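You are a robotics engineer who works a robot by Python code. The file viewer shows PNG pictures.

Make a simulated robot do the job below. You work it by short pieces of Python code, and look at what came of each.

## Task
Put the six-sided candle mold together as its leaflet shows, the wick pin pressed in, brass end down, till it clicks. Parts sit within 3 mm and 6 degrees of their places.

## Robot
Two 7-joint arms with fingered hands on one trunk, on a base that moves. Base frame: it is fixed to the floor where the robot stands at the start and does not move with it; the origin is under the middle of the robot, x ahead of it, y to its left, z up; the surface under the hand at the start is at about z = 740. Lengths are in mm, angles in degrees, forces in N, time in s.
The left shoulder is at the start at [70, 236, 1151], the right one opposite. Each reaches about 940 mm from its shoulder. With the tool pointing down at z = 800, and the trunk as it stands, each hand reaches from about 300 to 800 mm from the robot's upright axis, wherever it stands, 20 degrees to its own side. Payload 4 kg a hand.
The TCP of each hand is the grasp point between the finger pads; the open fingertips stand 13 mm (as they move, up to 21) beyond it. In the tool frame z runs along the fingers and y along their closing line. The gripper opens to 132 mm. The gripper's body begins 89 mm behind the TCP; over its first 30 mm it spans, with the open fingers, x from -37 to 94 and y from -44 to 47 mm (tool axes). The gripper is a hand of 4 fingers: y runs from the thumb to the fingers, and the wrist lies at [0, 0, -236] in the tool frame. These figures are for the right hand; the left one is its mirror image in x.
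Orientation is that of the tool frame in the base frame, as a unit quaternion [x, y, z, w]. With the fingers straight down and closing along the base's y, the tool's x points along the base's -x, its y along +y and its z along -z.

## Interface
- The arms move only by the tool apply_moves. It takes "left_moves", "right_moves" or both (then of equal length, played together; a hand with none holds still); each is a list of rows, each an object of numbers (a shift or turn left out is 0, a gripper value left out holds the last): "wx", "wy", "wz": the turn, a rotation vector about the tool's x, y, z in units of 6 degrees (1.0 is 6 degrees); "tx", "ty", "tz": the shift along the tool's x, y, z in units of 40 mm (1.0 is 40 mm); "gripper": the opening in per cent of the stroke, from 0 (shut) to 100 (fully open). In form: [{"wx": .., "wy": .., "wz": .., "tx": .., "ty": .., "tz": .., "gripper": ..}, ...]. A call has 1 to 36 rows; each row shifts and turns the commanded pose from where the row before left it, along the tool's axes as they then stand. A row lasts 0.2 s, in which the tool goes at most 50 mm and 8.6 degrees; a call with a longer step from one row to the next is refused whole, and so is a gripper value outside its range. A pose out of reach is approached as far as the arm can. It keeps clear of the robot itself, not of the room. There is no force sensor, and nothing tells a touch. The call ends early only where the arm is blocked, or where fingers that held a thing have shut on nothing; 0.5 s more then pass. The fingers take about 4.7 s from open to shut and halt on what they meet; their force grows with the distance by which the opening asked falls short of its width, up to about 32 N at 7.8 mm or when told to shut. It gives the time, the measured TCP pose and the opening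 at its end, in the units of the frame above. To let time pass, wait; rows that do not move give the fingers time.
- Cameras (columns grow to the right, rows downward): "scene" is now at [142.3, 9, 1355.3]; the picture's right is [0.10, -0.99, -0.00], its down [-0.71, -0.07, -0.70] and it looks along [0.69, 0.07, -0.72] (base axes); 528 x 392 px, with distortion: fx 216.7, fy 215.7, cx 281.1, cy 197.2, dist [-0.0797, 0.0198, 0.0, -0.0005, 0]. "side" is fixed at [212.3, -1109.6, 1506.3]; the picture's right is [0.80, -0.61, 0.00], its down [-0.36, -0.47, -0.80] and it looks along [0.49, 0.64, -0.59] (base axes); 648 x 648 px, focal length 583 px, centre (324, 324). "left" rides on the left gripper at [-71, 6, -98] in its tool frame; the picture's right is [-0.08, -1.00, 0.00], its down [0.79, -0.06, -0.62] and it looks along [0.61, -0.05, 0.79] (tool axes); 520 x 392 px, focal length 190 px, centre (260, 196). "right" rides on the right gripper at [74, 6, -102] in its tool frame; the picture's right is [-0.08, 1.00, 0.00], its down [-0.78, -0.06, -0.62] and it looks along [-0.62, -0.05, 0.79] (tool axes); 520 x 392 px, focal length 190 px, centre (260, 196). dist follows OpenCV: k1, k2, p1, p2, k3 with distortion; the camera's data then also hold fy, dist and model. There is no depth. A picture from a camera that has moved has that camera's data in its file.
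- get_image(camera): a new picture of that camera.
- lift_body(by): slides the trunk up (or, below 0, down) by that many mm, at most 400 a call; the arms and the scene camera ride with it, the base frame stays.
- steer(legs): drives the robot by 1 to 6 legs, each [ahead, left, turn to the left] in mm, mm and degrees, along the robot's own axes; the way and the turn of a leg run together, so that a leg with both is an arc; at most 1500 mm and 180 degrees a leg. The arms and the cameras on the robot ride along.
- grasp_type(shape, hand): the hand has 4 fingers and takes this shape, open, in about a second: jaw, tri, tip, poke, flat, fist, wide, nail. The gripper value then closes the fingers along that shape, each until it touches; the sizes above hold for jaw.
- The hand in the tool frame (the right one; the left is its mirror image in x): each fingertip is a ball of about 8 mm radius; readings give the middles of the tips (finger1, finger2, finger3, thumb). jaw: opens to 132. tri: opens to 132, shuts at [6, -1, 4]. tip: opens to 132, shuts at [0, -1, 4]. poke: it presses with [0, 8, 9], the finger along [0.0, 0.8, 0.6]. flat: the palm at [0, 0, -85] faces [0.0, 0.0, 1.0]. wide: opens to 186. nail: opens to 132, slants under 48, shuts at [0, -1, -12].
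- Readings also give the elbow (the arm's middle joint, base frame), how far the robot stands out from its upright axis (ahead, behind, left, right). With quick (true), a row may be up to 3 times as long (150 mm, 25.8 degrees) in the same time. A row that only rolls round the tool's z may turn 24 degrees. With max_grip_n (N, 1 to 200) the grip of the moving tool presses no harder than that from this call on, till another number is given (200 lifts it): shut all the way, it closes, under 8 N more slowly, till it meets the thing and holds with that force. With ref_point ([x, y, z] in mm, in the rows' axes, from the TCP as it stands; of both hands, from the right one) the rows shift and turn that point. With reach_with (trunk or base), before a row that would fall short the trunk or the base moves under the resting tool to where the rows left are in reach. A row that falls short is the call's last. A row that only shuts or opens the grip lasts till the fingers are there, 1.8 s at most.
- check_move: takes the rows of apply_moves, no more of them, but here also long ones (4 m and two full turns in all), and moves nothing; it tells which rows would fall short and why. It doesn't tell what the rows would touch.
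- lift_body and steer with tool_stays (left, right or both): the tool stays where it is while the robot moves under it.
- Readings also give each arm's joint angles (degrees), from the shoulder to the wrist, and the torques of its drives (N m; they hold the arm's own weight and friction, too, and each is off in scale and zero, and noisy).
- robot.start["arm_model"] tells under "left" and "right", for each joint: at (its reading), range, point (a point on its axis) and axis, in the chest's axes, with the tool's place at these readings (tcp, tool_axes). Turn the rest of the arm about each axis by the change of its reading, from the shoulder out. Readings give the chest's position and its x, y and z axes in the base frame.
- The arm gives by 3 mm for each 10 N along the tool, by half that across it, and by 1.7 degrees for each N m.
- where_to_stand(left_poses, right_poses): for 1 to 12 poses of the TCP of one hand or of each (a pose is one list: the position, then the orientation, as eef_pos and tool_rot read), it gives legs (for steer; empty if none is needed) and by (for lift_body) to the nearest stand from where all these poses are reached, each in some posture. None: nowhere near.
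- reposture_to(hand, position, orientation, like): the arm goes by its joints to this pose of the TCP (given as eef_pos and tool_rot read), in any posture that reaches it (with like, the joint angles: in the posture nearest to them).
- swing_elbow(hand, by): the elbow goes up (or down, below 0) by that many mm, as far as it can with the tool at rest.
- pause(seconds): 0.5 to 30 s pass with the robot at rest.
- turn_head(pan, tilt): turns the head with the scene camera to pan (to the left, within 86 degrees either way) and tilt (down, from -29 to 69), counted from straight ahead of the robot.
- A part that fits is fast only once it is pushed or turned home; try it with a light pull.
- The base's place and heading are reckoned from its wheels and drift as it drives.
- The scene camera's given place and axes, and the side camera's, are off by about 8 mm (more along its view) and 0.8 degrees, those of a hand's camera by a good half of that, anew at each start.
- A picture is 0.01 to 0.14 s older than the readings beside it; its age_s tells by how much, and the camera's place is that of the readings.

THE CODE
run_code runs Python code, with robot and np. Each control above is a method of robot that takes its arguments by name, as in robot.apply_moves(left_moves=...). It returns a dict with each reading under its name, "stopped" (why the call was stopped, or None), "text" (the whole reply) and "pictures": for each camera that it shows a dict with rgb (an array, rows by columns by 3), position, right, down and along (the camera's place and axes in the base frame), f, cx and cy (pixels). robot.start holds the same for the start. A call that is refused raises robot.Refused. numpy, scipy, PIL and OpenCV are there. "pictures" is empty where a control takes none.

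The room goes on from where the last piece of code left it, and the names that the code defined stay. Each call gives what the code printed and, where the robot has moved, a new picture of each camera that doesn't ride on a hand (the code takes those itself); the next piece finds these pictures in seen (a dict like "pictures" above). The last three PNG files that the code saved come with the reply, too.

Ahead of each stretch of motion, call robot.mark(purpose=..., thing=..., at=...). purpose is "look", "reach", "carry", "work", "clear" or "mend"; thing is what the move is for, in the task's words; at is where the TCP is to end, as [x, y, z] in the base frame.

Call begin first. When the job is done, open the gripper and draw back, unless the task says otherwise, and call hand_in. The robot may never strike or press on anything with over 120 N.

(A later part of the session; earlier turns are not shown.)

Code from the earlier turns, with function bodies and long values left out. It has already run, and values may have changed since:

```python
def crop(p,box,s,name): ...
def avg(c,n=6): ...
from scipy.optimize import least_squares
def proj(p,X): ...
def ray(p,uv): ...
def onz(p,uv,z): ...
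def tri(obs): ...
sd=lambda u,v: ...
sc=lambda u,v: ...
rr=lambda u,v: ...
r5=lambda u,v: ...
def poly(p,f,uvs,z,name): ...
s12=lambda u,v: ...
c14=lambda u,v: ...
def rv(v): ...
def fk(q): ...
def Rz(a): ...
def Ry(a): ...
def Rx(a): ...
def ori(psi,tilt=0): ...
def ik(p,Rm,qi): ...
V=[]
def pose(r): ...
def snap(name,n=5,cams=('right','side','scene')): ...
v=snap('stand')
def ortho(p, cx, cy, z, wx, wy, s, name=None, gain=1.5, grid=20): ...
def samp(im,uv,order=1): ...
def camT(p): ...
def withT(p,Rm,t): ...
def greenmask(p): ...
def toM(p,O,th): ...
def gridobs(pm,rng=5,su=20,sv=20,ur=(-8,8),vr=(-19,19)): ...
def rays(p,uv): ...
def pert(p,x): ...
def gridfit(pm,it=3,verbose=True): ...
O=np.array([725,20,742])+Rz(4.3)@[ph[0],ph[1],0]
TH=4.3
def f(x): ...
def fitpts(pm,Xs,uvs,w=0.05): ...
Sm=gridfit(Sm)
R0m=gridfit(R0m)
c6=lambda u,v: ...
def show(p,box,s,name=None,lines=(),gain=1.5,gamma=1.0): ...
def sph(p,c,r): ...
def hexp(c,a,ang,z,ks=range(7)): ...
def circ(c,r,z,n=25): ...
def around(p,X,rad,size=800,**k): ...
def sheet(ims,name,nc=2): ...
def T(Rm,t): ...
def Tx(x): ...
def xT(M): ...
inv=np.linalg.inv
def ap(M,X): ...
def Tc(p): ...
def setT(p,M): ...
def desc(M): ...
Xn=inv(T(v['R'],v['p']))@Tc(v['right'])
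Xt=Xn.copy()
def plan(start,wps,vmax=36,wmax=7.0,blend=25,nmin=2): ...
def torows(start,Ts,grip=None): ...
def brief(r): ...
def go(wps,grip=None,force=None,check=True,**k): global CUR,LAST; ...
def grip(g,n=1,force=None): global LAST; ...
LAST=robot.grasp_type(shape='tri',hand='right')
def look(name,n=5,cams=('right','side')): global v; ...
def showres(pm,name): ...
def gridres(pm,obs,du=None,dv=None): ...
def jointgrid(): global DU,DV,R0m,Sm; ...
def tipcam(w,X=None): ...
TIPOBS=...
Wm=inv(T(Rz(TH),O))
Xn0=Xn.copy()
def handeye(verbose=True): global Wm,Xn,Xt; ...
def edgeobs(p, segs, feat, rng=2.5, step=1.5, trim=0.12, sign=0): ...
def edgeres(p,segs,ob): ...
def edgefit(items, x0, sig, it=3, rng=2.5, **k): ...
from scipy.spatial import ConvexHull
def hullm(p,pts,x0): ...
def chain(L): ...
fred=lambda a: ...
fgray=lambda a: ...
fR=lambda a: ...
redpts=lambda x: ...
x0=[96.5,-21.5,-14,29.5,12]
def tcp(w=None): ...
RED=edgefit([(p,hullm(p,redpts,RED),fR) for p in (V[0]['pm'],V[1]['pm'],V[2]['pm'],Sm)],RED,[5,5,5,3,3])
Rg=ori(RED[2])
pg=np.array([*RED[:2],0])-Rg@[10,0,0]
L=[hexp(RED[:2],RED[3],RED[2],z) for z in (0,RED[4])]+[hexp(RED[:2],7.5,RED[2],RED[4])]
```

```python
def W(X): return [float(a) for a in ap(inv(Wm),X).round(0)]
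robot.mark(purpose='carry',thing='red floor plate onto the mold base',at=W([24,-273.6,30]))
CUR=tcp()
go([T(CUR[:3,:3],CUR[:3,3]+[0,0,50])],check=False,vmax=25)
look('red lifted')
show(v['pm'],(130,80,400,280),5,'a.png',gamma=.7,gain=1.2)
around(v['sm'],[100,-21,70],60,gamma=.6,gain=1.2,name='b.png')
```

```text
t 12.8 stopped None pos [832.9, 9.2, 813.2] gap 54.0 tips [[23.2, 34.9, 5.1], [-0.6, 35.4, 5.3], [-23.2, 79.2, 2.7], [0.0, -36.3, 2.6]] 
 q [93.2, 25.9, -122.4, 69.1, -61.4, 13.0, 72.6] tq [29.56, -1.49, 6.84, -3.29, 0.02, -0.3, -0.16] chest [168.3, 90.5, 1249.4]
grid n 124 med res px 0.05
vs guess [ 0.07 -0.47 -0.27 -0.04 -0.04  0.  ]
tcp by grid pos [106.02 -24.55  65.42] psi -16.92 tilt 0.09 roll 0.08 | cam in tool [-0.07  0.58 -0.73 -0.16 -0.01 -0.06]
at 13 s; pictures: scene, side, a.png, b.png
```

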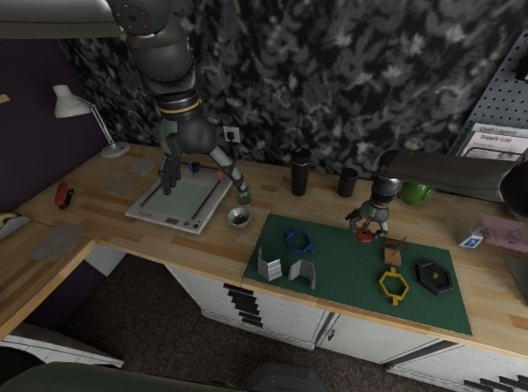

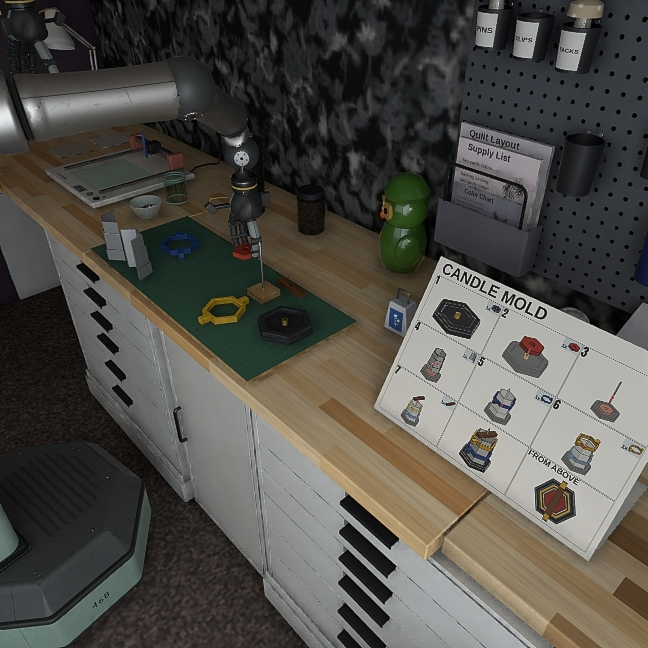

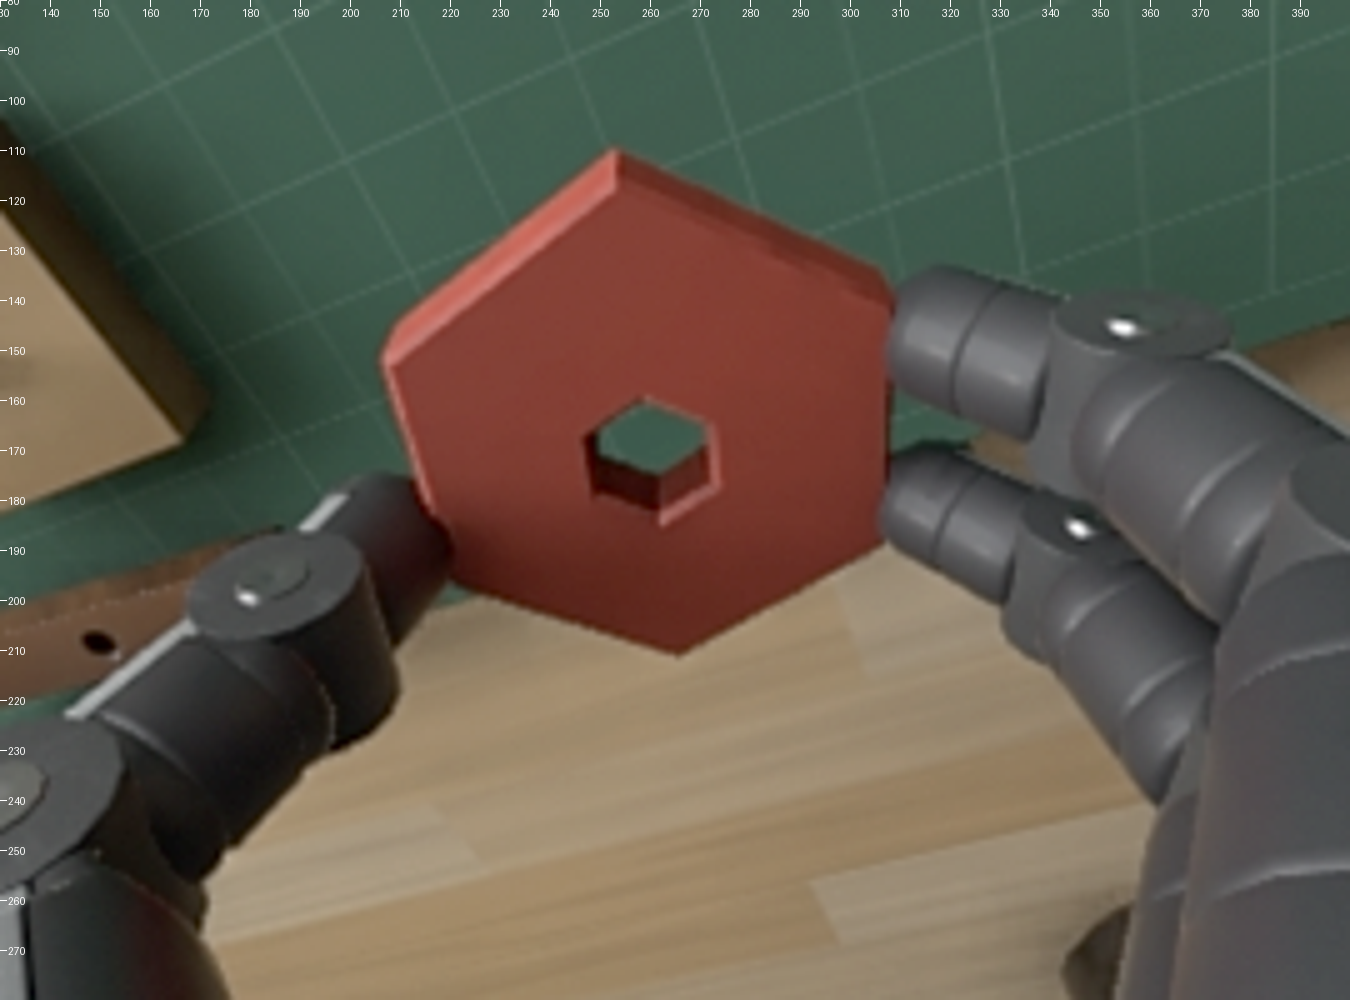

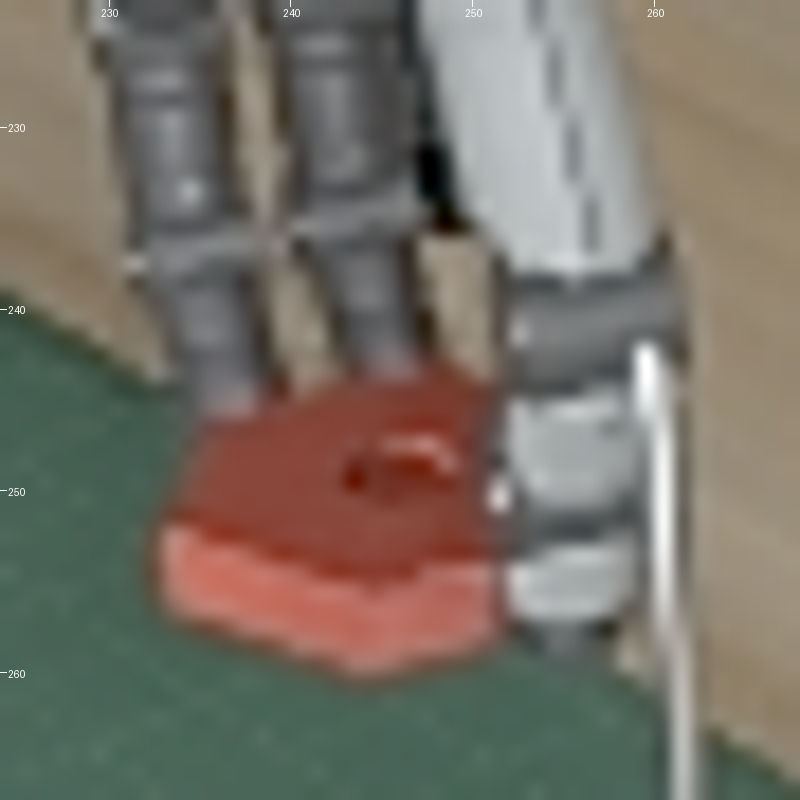

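```python
CUR=tcp()
go([T(ori(-14),[104,-28,190]),T(ori(0),[20,-273,190]),T(ori(0),[15,-273.6,150])],blend=35)
look('above base')
show(v['pm'],(130,20,400,240),5,'a.png',gamma=.6,gain=1.3)
```

```text
13 rows; check: every row is in reach
right fingertips at the last pose, as now bent (base frame): [[735.0, -211.0, 893.0], [758.0, -208.0, 893.0], [778.0, -163.0, 895.0], [764.0, -280.0, 895.0]]
t 16.7 stopped None pos [760.3, -244.5, 900.8] gap 53.7 tips [[23.2, 34.9, 5.1], [-0.6, 35.4, 5.3], [-23.2, 79.2, 2.7], [0.0, -36.3, 2.6]] 
 q [113.6, 65.4, -129.2, 94.6, -71.9, 7.7, 37.1] tq [20.42, -7.89, 9.02, -2.48, -0.05, -0.46, -0.11] chest [166.7, 88.9, 1250.2]
grid n 134 med res px 0.061
vs guess [-1.12 -0.21 -0.18 -0.03 -0.07  0.07]
tcp by grid pos [  14.38 -272.47  152.21] psi 0.02 tilt -0.04 roll -0.23 | cam in tool [-0.48  1.37  0.04 -0.1   0.01  0.01]
at 17 s; pictures: scene, side, a.png
```

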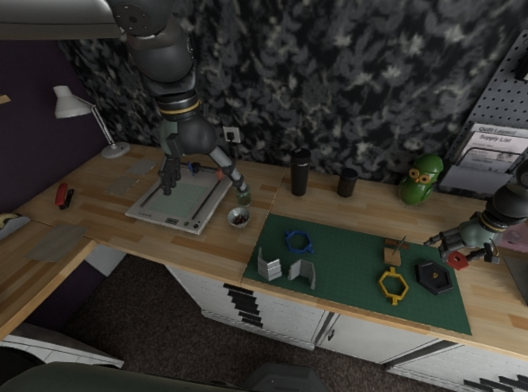

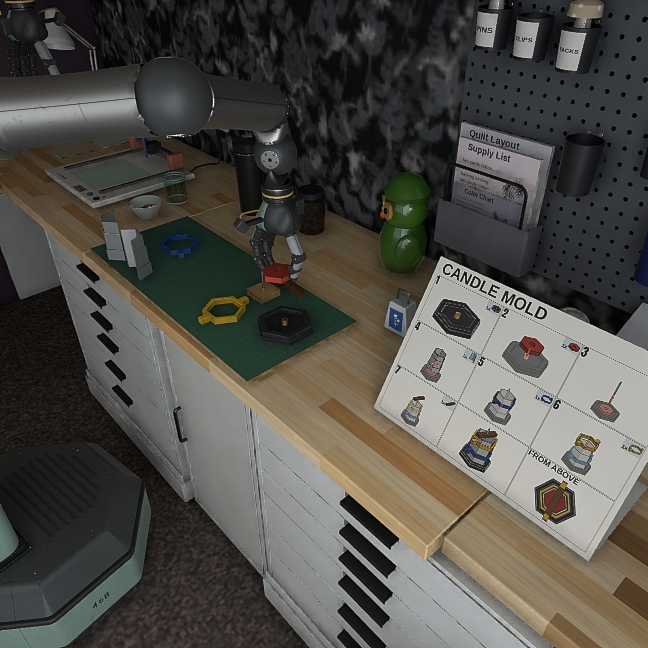

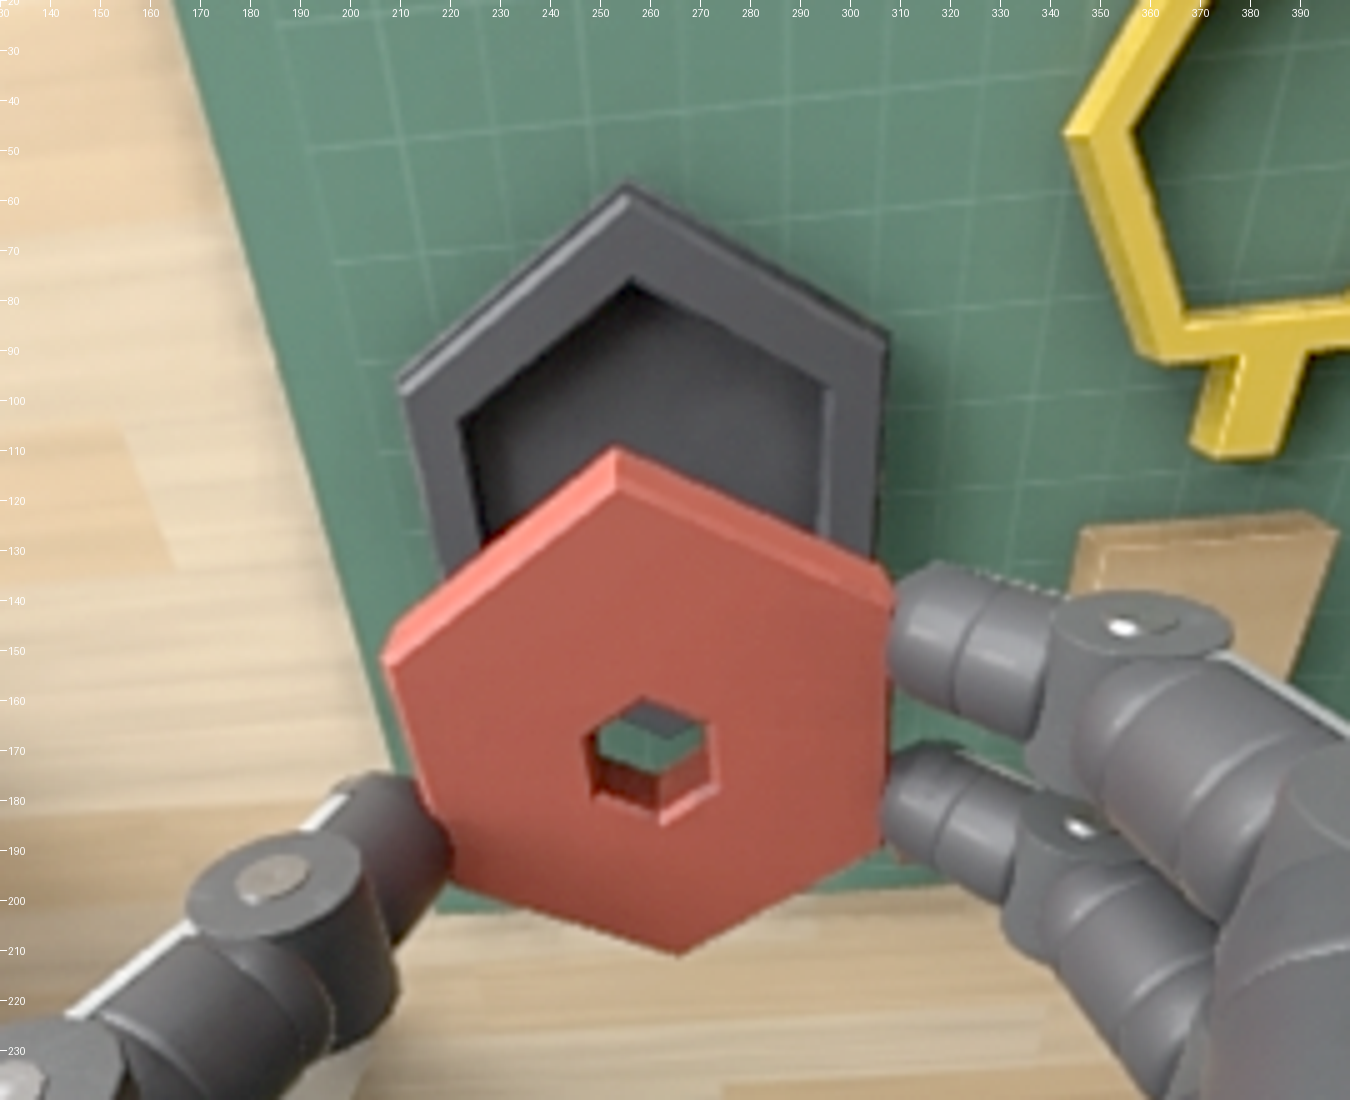

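```python
jointgrid(); handeye()
def blob(p,X,rad,feat,thr):
    uv=proj(p,X)[0]; F=feat(p['rgb'].astype(float)); yy,xx=np.mgrid[:F.shape[0],:F.shape[1]]
    return uv
# base: x,y,ang,a_in,a_out,z_rim, boss r, boss z
def bm(kin,kout,kbot=()):
    def m(x):
        s=[chain(hexp(x[:2],x[3],x[2],x[5]))[list(kin)],chain(hexp(x[:2],x[4],x[2],x[5]))[list(kout)],chain(hexp(x[:2],x[4],x[2],0))[list(kbot)]]
        return np.vstack([a for a in s if len(a)])
    return m
bosspts=lambda x:np.vstack([circ(x[:2],x[6],x[7],13)[:-1],circ(x[:2],x[6],x[8],13)[:-1]])
x0=[14,-273.6,0,41,53,18,7,24,8]
basepts=lambda x:np.vstack([hexp(x[:2],x[4],x[2],0,range(6)),hexp(x[:2],x[4],x[2],x[5],range(6))])
items=[(v['pm'],bm([2,3],[],[2,3]),fgray),(V[0]['pm'],bm([3,4],[]),fgray)]+[(p,hullm(p,bosspts,x0),fR) for p in (V[0]['pm'],V[1]['pm'],Sm,R0m)]+[(p,hullm(p,basepts,x0),lambda a:a[...,1]) for p in (V[0]['pm'],R0m,Sm)]
BASE=edgefit(items,x0,[3,3,3,2,2,2,1,2,2])
def baseL(x): return [hexp(x[:2],x[3],x[2],x[5]),hexp(x[:2],x[4],x[2],x[5]),hexp(x[:2],x[4],x[2],0),circ(x[:2],x[6],x[7]),circ(x[:2],3,x[7])]
sheet([around(p,[14,-274,15],60,gamma=.6,gain=1.3,lines=baseL(BASE),size=700) for p in (v['pm'],V[0]['pm'],V[1]['pm'],Sm)],'a.png',2)
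# plate in hand
def redH(x): return ap(Tx(x[:6]),np.vstack([hexp([0,0],RED[3],0,0,range(6)),hexp([0,0],RED[3],0,RED[4],range(6))]))
T0=tcp()@inv(tcp(V[3]))@T(Rz(RED[2]),[*RED[:2],0]); x0=xT(T0); print(x0)
xr=edgefit([(v['pm'],hullm(v['pm'],redH,x0),fred),(v['sm'],hullm(v['sm'],redH,x0),fred)],x0,[3,3,1,2,2,3])
def redL(M): return [ap(M,hexp([0,0],a,0,z)) for a in (RED[3],7.5) for z in (0,RED[4])]
sheet([around(p,xr[:3],40,gamma=.6,gain=1.2,lines=redL(Tx(xr)),size=750) for p in (v['pm'],v['sm'])],'b.png',2)
```

```text
[[ 0.15  0.07 -0.05 -0.01  0.02 -0.  ]
 [-0.02 -0.05 -0.04  0.01 -0.    0.  ]
 [-0.2  -0.03 -0.03  0.02 -0.08  0.01]
 [-0.17 -0.06 -0.03  0.03 -0.07  0.01]
 [-0.08  0.   -0.04  0.   -0.02 -0.  ]
 [ 0.04  0.11  0.03 -0.02  0.    0.  ]
 [ 0.22  0.06  0.04 -0.    0.01 -0.  ]
 [ 0.14 -0.2   0.13  0.02  0.02  0.01]]
[-0.    0.   -0.04  0.24  0.26 -0.15 -0.17 -0.17 -0.18 -0.17  0.36  0.34
  0.36 -0.1  -0.1  -0.12  0.  ] [-0.    0.    0.3   0.43  0.04 -0.18 -0.32  0.33  0.07 -0.24 -0.57  0.23
  0.16 -0.1  -0.13 -0.31  0.08 -0.2   0.07 -0.23  0.12 -0.02 -0.05 -0.
 -0.21  0.37  0.16 -0.12 -0.4   0.4   0.31  0.    0.    0.    0.    0.
  0.    0.    0.  ] [np.float64(0.042), np.float64(0.029), np.float64(0.035), np.float64(0.034), np.float64(0.036), np.float64(0.056), np.float64(0.038), np.float64(0.046)]
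W [-2.18  2.55 -6.69  0.03  0.03 -0.13] Xt [ 70.71   5.21 -98.29] [-0.05 -0.03  0.13] Xn [  74.5     6.01 -100.52] [-0.01 -0.08  0.02]
[[ 0.41  0.38 -0.4   0.   -0.12 -0.    0.27  0.31  0.08  0.01 -0.03 -0.02]
 [-0.33  0.51  0.69 -0.06  0.11 -0.05  0.18 -0.18 -0.27  0.02  0.04  0.04]
 [-0.32 -0.01 -0.22 -0.06 -0.08  0.01  0.39 -0.67 -0.19 -0.01 -0.03 -0.04]
 [ 0.21 -0.26 -1.05  0.03  0.12  0.06  0.03 -0.18  0.14  0.06  0.    0.06]
 [-0.53 -0.32  0.87  0.1  -0.01  0.07 -0.4  -0.17  0.04 -0.02 -0.    0.02]
 [-0.08 -0.03  0.19 -0.01 -0.03 -0.09 -0.36  0.91  0.13 -0.06  0.   -0.07]]
[ 0.99  0.27  0.19 -0.45 -0.74  0.64 -0.11  0.07 -0.95 -0.2   0.56 -0.09
  0.13  0.28  0.32  0.29]
edge n [99, 34, 15, 25, 15, 12, 104, 67, 72] med 0.295 x [  13.9  -273.4     0.21   41.81   53.19   19.16    6.48   24.57   12.09]
[   4.33 -273.12  137.28   -0.48    0.15    0.39]
edge n [150, 36] med 0.143 x [   3.95 -272.04  137.25   -0.11    1.83    1.97]
at 17 s; pictures: a.png, b.png
```

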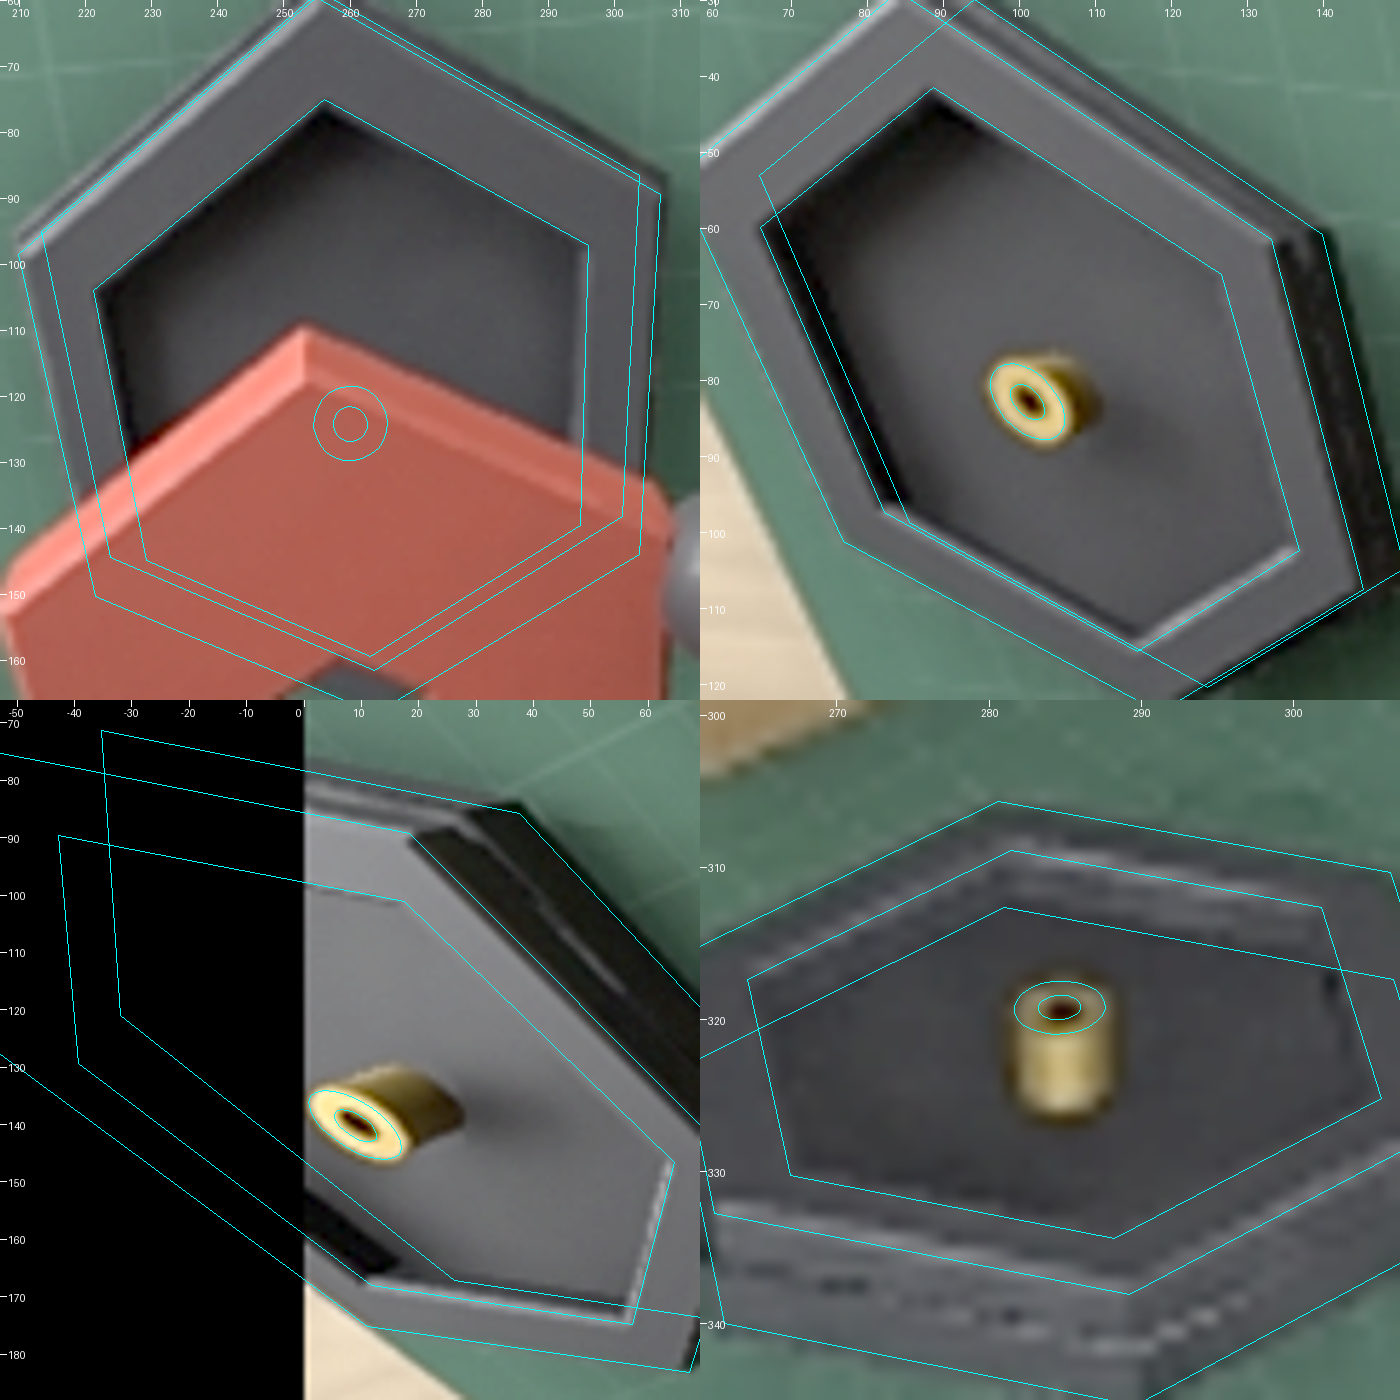

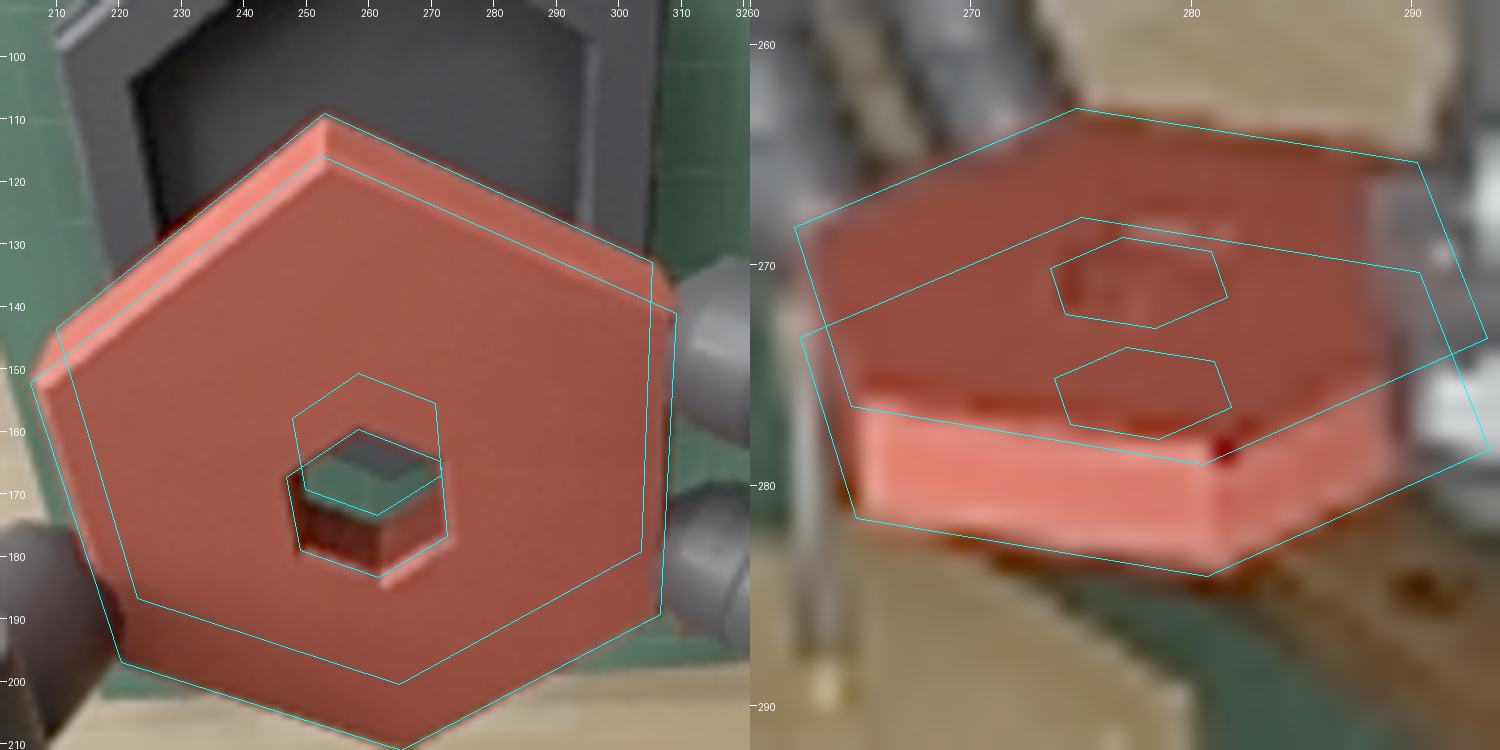

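```python
xr2=xr.copy(); xr2[4]=1.2; xr2[0]+=0.2
HELD=inv(tcp())@Tx(xr2)
def objto(pos,yaw): return T(Rz(yaw),pos)@inv(HELD)
def objnow(): return xT(tcp()@HELD)
CUR=tcp()
go([objto([BASE[0],BASE[1],29],0.1)],check=False)
look('plate over boss'); print(objnow())
sheet([around(p,[14,-273,30],50,gamma=.6,gain=1.3,lines=redL(tcp()@HELD)+baseL(BASE),size=750) for p in (v['pm'],v['sm'])],'b.png',2)
show(v['pm'],(130,40,400,260),5,'a.png',gamma=.6,gain=1.3)
```

```text
t 18.0 stopped None pos [772.7, -246.3, 790.1] gap 53.7 tips [[23.2, 34.9, 5.1], [-0.6, 35.4, 5.3], [-23.2, 79.2, 2.7], [0.0, -36.3, 2.6]] 
 q [93.4, 61.9, -123.3, 85.1, -58.8, 3.3, 35.4] tq [21.55, -0.27, 8.31, -1.51, 0.14, -0.5, -0.12] chest [167.8, 89.3, 1251.0]
grid n 54 med res px 0.067
vs guess [ 1.62  0.26 -0.33 -0.03  0.06  0.05]
tcp by grid pos [  25.97 -274.59   41.43] psi -1.61 tilt 1.08 roll 0.10 | cam in tool [ 0.66 -0.24  0.42  0.04 -0.14 -0.14]
[  15.94 -273.89   26.34    0.29    0.04    0.41]
at 18 s; pictures: scene, side, b.png, a.png
```

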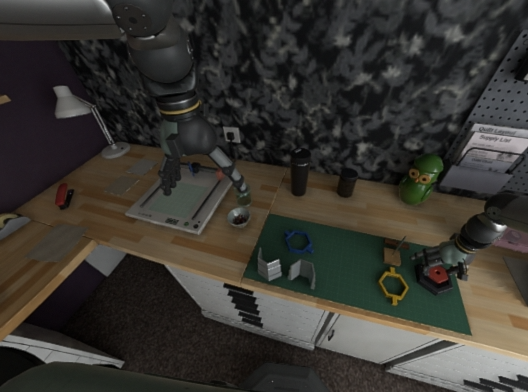

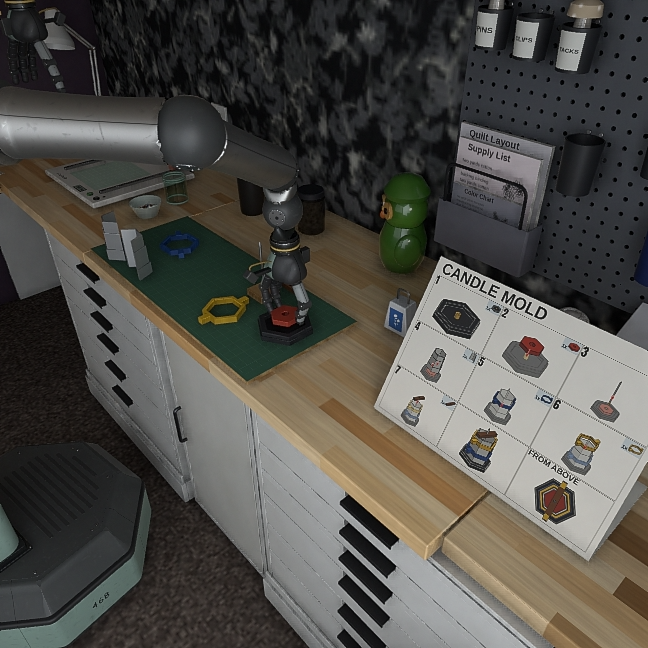

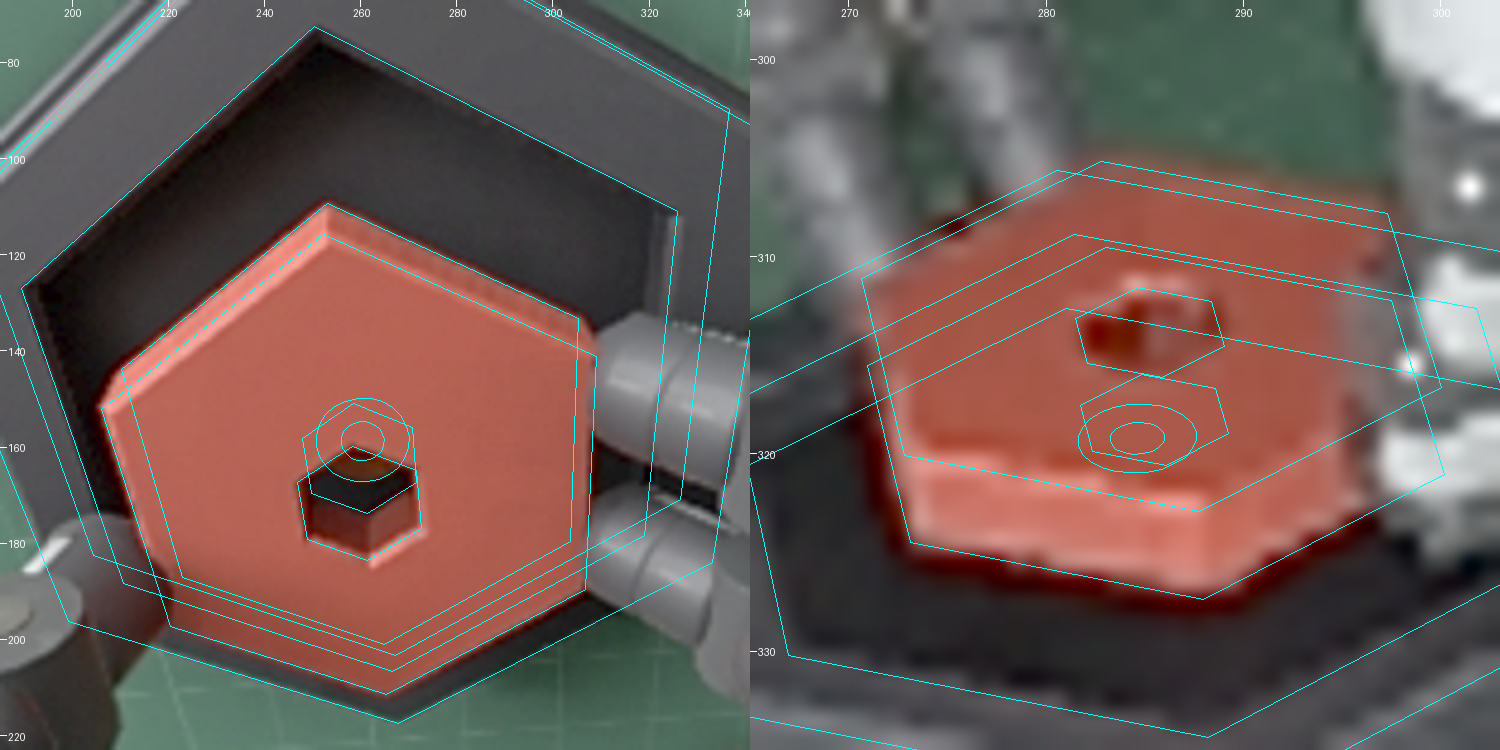

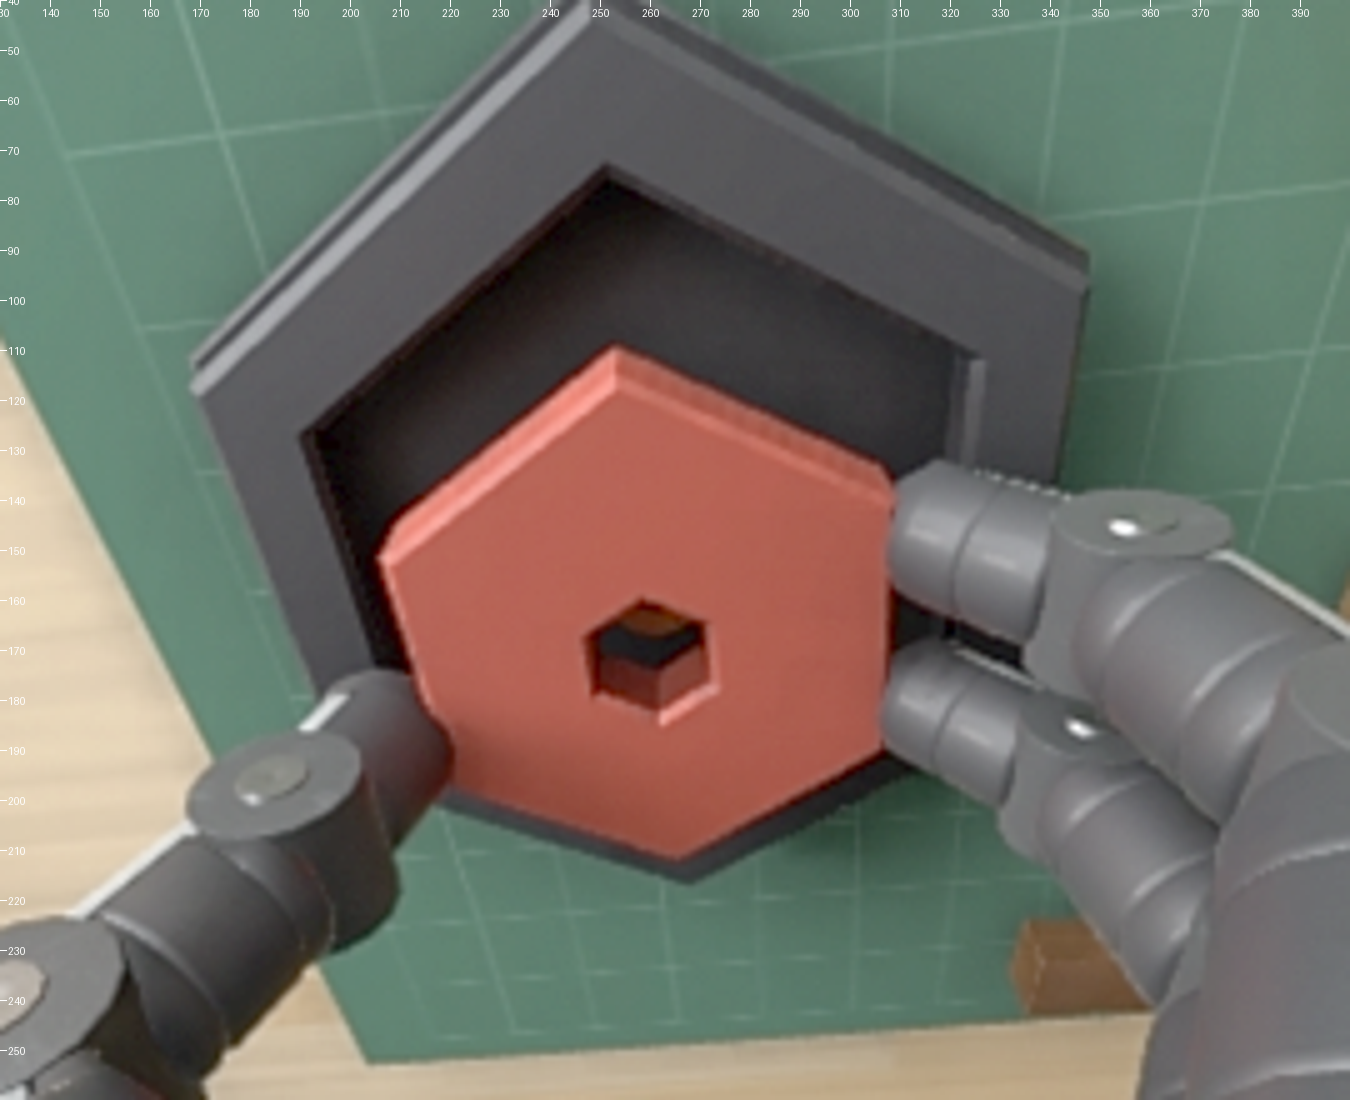

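```python
def nudge(d,rot=(0,0,0),about=None,**k):
    global CUR
    CUR=tcp(); Rr=rv(np.radians(rot)); c=CUR[:3,3] if about is None else np.array(about,float)
    k.setdefault('check',False)
    return go([T(Rr@CUR[:3,:3],c+Rr@(CUR[:3,3]-c)+d)],**k)
nudge([-2.0,0.5,-0.6])
look('plate over boss 2'); print(objnow())
def redin(x):
    M=Tx(x[:6]); return np.vstack([chain(ap(M,hexp([0,0],7.5,0,0)))[[0,5]],chain(ap(M,hexp([0,0],RED[3],0,0)))[[2,3]]])
xr=edgefit([(v['pm'],hullm(v['pm'],redH,objnow()),fR),(v['sm'],hullm(v['sm'],redH,objnow()),fred)],objnow(),[3,3,.3,1,1,3])
sheet([around(p,[14,-273,30],40,gamma=.6,gain=1.3,lines=redL(Tx(xr))+baseL(BASE),size=750) for p in (v['pm'],v['sm'])],'b.png',2)
```

```text
t 18.8 stopped None pos [768.6, -242.8, 790.7] gap 53.7 tips [[23.2, 34.9, 5.1], [-0.6, 35.4, 5.3], [-23.2, 79.2, 2.7], [0.0, -36.3, 2.6]] 
 q [93.4, 62.2, -123.2, 86.0, -58.8, 2.9, 35.9] tq [20.44, -2.59, 8.13, -1.81, 0.03, -0.33, -0.11] chest [167.6, 89.2, 1251.0]
grid n 62 med res px 0.061
vs guess [-0.89 -1.4   0.28  0.05  0.02 -0.09]
tcp by grid pos [  23.54 -272.01   41.71] psi -1.62 tilt 1.15 roll 0.13 | cam in tool [-1.84 -0.67 -0.4   0.09 -0.04 -0.05]
[  13.54 -271.3    26.61    0.32   -0.03    0.4 ]
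edge n [154, 33] med 0.176 x [  13.7  -271.43   26.47    0.41   -1.74    0.73]
at 19 s; pictures: scene, side, b.png
```

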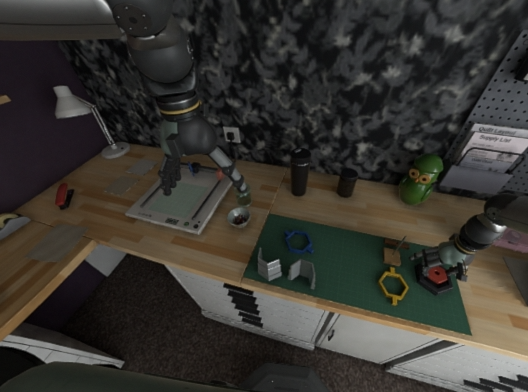

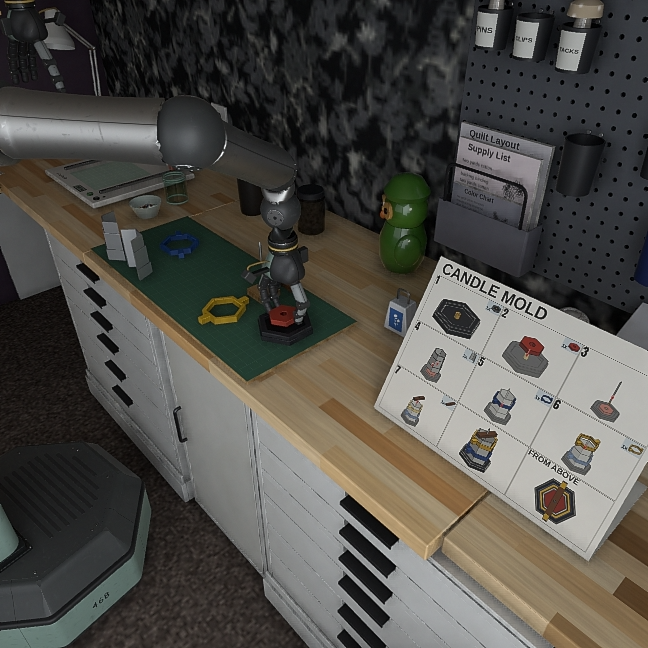

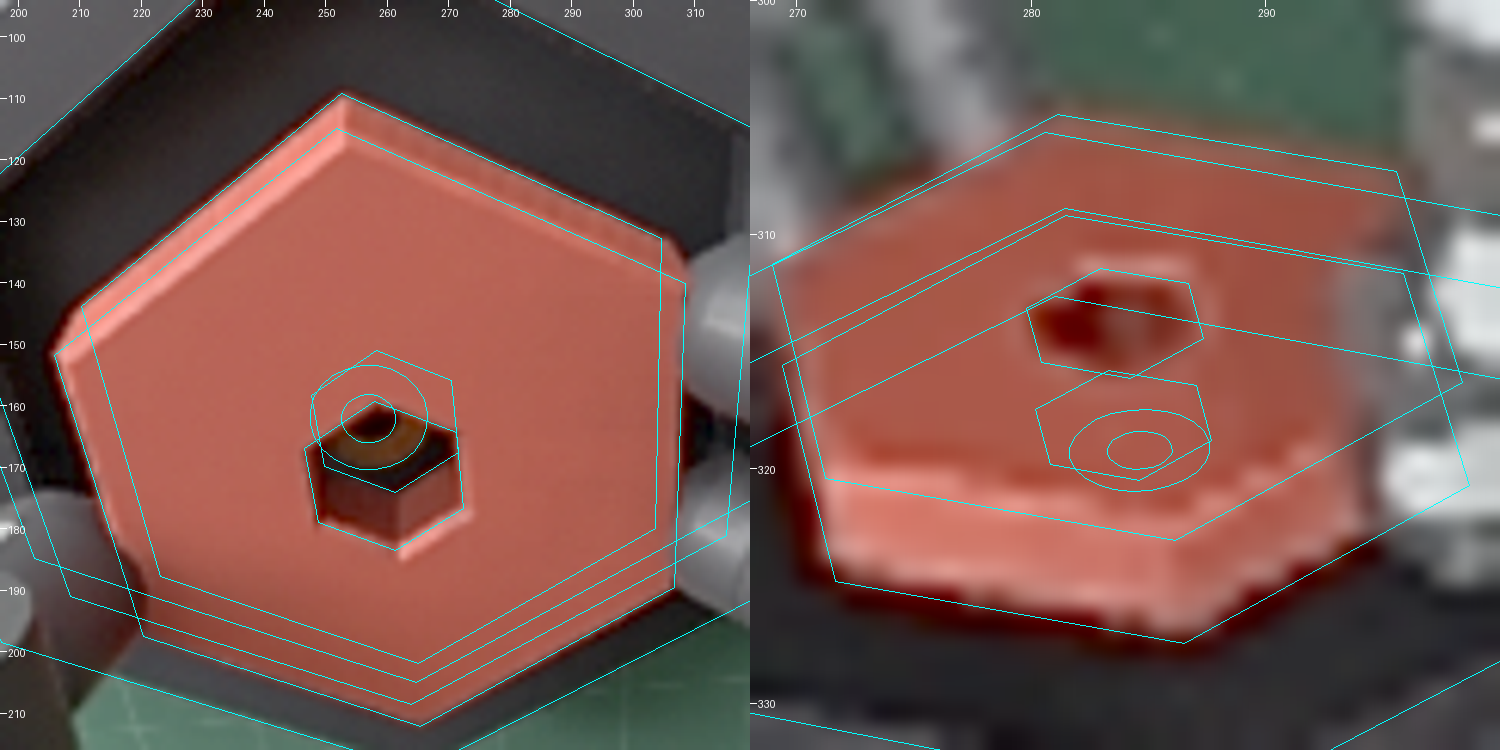

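```python
import re,json
def cmdtips(n=10):
    out=[]
    for k in range(n):
        d=(k+.5)/n-.5; dt=v['R'].T@np.array([d,d,d])
        c=robot.check_move(right_moves=[dict(tx=dt[0]/40,ty=dt[1]/40,tz=dt[2]/40)])
        out.append(np.array(json.loads(re.search(r'\[\[.*\]\]',c['text']).group(0)))-d)
    return np.mean(out,0),c
ct,c=cmdtips(); print(c)
tips=np.array(LAST['right_fingertips'])
print('rows start from',(ct-tips@v['R'].T)); print('reported',v['p'],'grid',ap(inv(Wm),tcp()[:3,3]),'cam',(Tc(v['right'])@inv(Xn))[:3,3])
```

```text
{'stopped': None, 'text': 'every row is in reach\nright fingertips at the last pose, as now bent (base frame): [[745.0, -210.0, 784.0], [768.0, -208.0, 785.0], [789.0, -163.0, 787.0], [771.0, -280.0, 787.0]]', 'every row is in reach': '', 'right fingertips at the last pose, as now bent (base frame)': [[745.0, -210.0, 784.0], [768.0, -208.0, 785.0], [789.0, -163.0, 787.0], [771.0, -280.0, 787.0]], 'pictures': {}}
rows start from [[ 769.54 -244.37  789.34]
 [ 768.69 -244.01  789.56]
 [ 769.18 -243.83  788.95]
 [ 769.21 -244.15  789.33]]
reported [ 768.6 -242.8  790.7] grid [ 769.28 -243.49  790.57] cam [ 770.46 -243.38  791.13]
at 19 s; pictures: scene, side
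```

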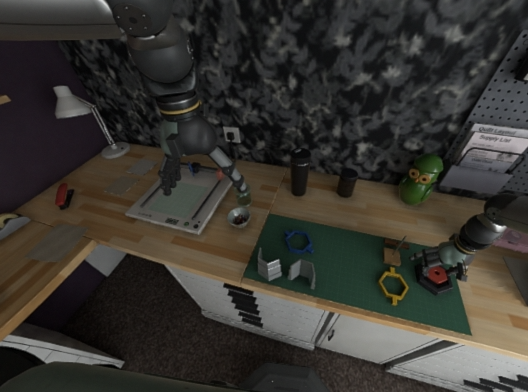

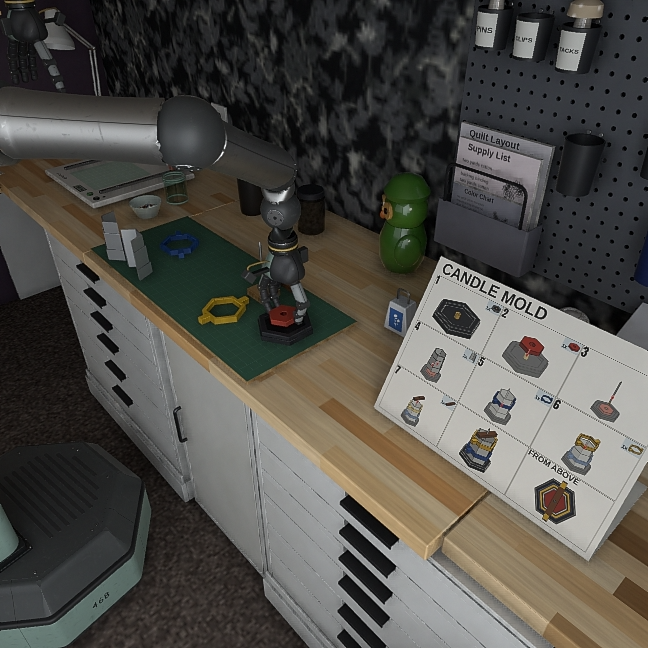

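```python
def cmdpos():
    ct,c=cmdtips(); tips=np.array(LAST['right_fingertips']); return ap(Wm,(ct-tips@v['R'].T).mean(0))
def err(): e=tcp()[:3,3]-cmdpos(); print('actual-cmd',e); return e
CUR=tcp()
go([T(CUR[:3,:3],CUR[:3,3]+[0.4,-1.6,0]),T(CUR[:3,:3],CUR[:3,3]+[0.4,-1.6,-3])],check=False,vmax=2,blend=0)
look('plate on boss'); print(objnow()); err()
sheet([around(p,[14,-273,30],40,gamma=.6,gain=1.3,lines=redL(tcp()@HELD)+baseL(BASE),size=750) for p in (v['pm'],v['sm'])],'b.png',2)
```

```text
t 19.8 stopped None pos [768.8, -245.5, 785.4] gap 53.7 tips [[23.2, 34.9, 5.1], [-0.6, 35.4, 5.3], [-23.2, 79.2, 2.7], [0.0, -36.3, 2.6]] 
 q [92.8, 62.0, -123.2, 85.4, -58.4, 3.0, 35.5] tq [21.34, -2.55, 7.69, -1.42, 0.15, -0.37, -0.19] chest [167.8, 89.3, 1251.0]
grid n 59 med res px 0.062
vs guess [ 0.26  1.12 -0.08 -0.08 -0.07  0.03]
tcp by grid pos [  23.92 -274.15   37.81] psi -1.62 tilt 1.10 roll 0.10 | cam in tool [-1.26 -0.14 -0.94  0.08  0.09 -0.11]
[  13.9  -273.46   22.72    0.29    0.02    0.4 ]
actual-cmd [ 0.08 -0.07  0.37]
at 20 s; pictures: scene, side, b.png
```

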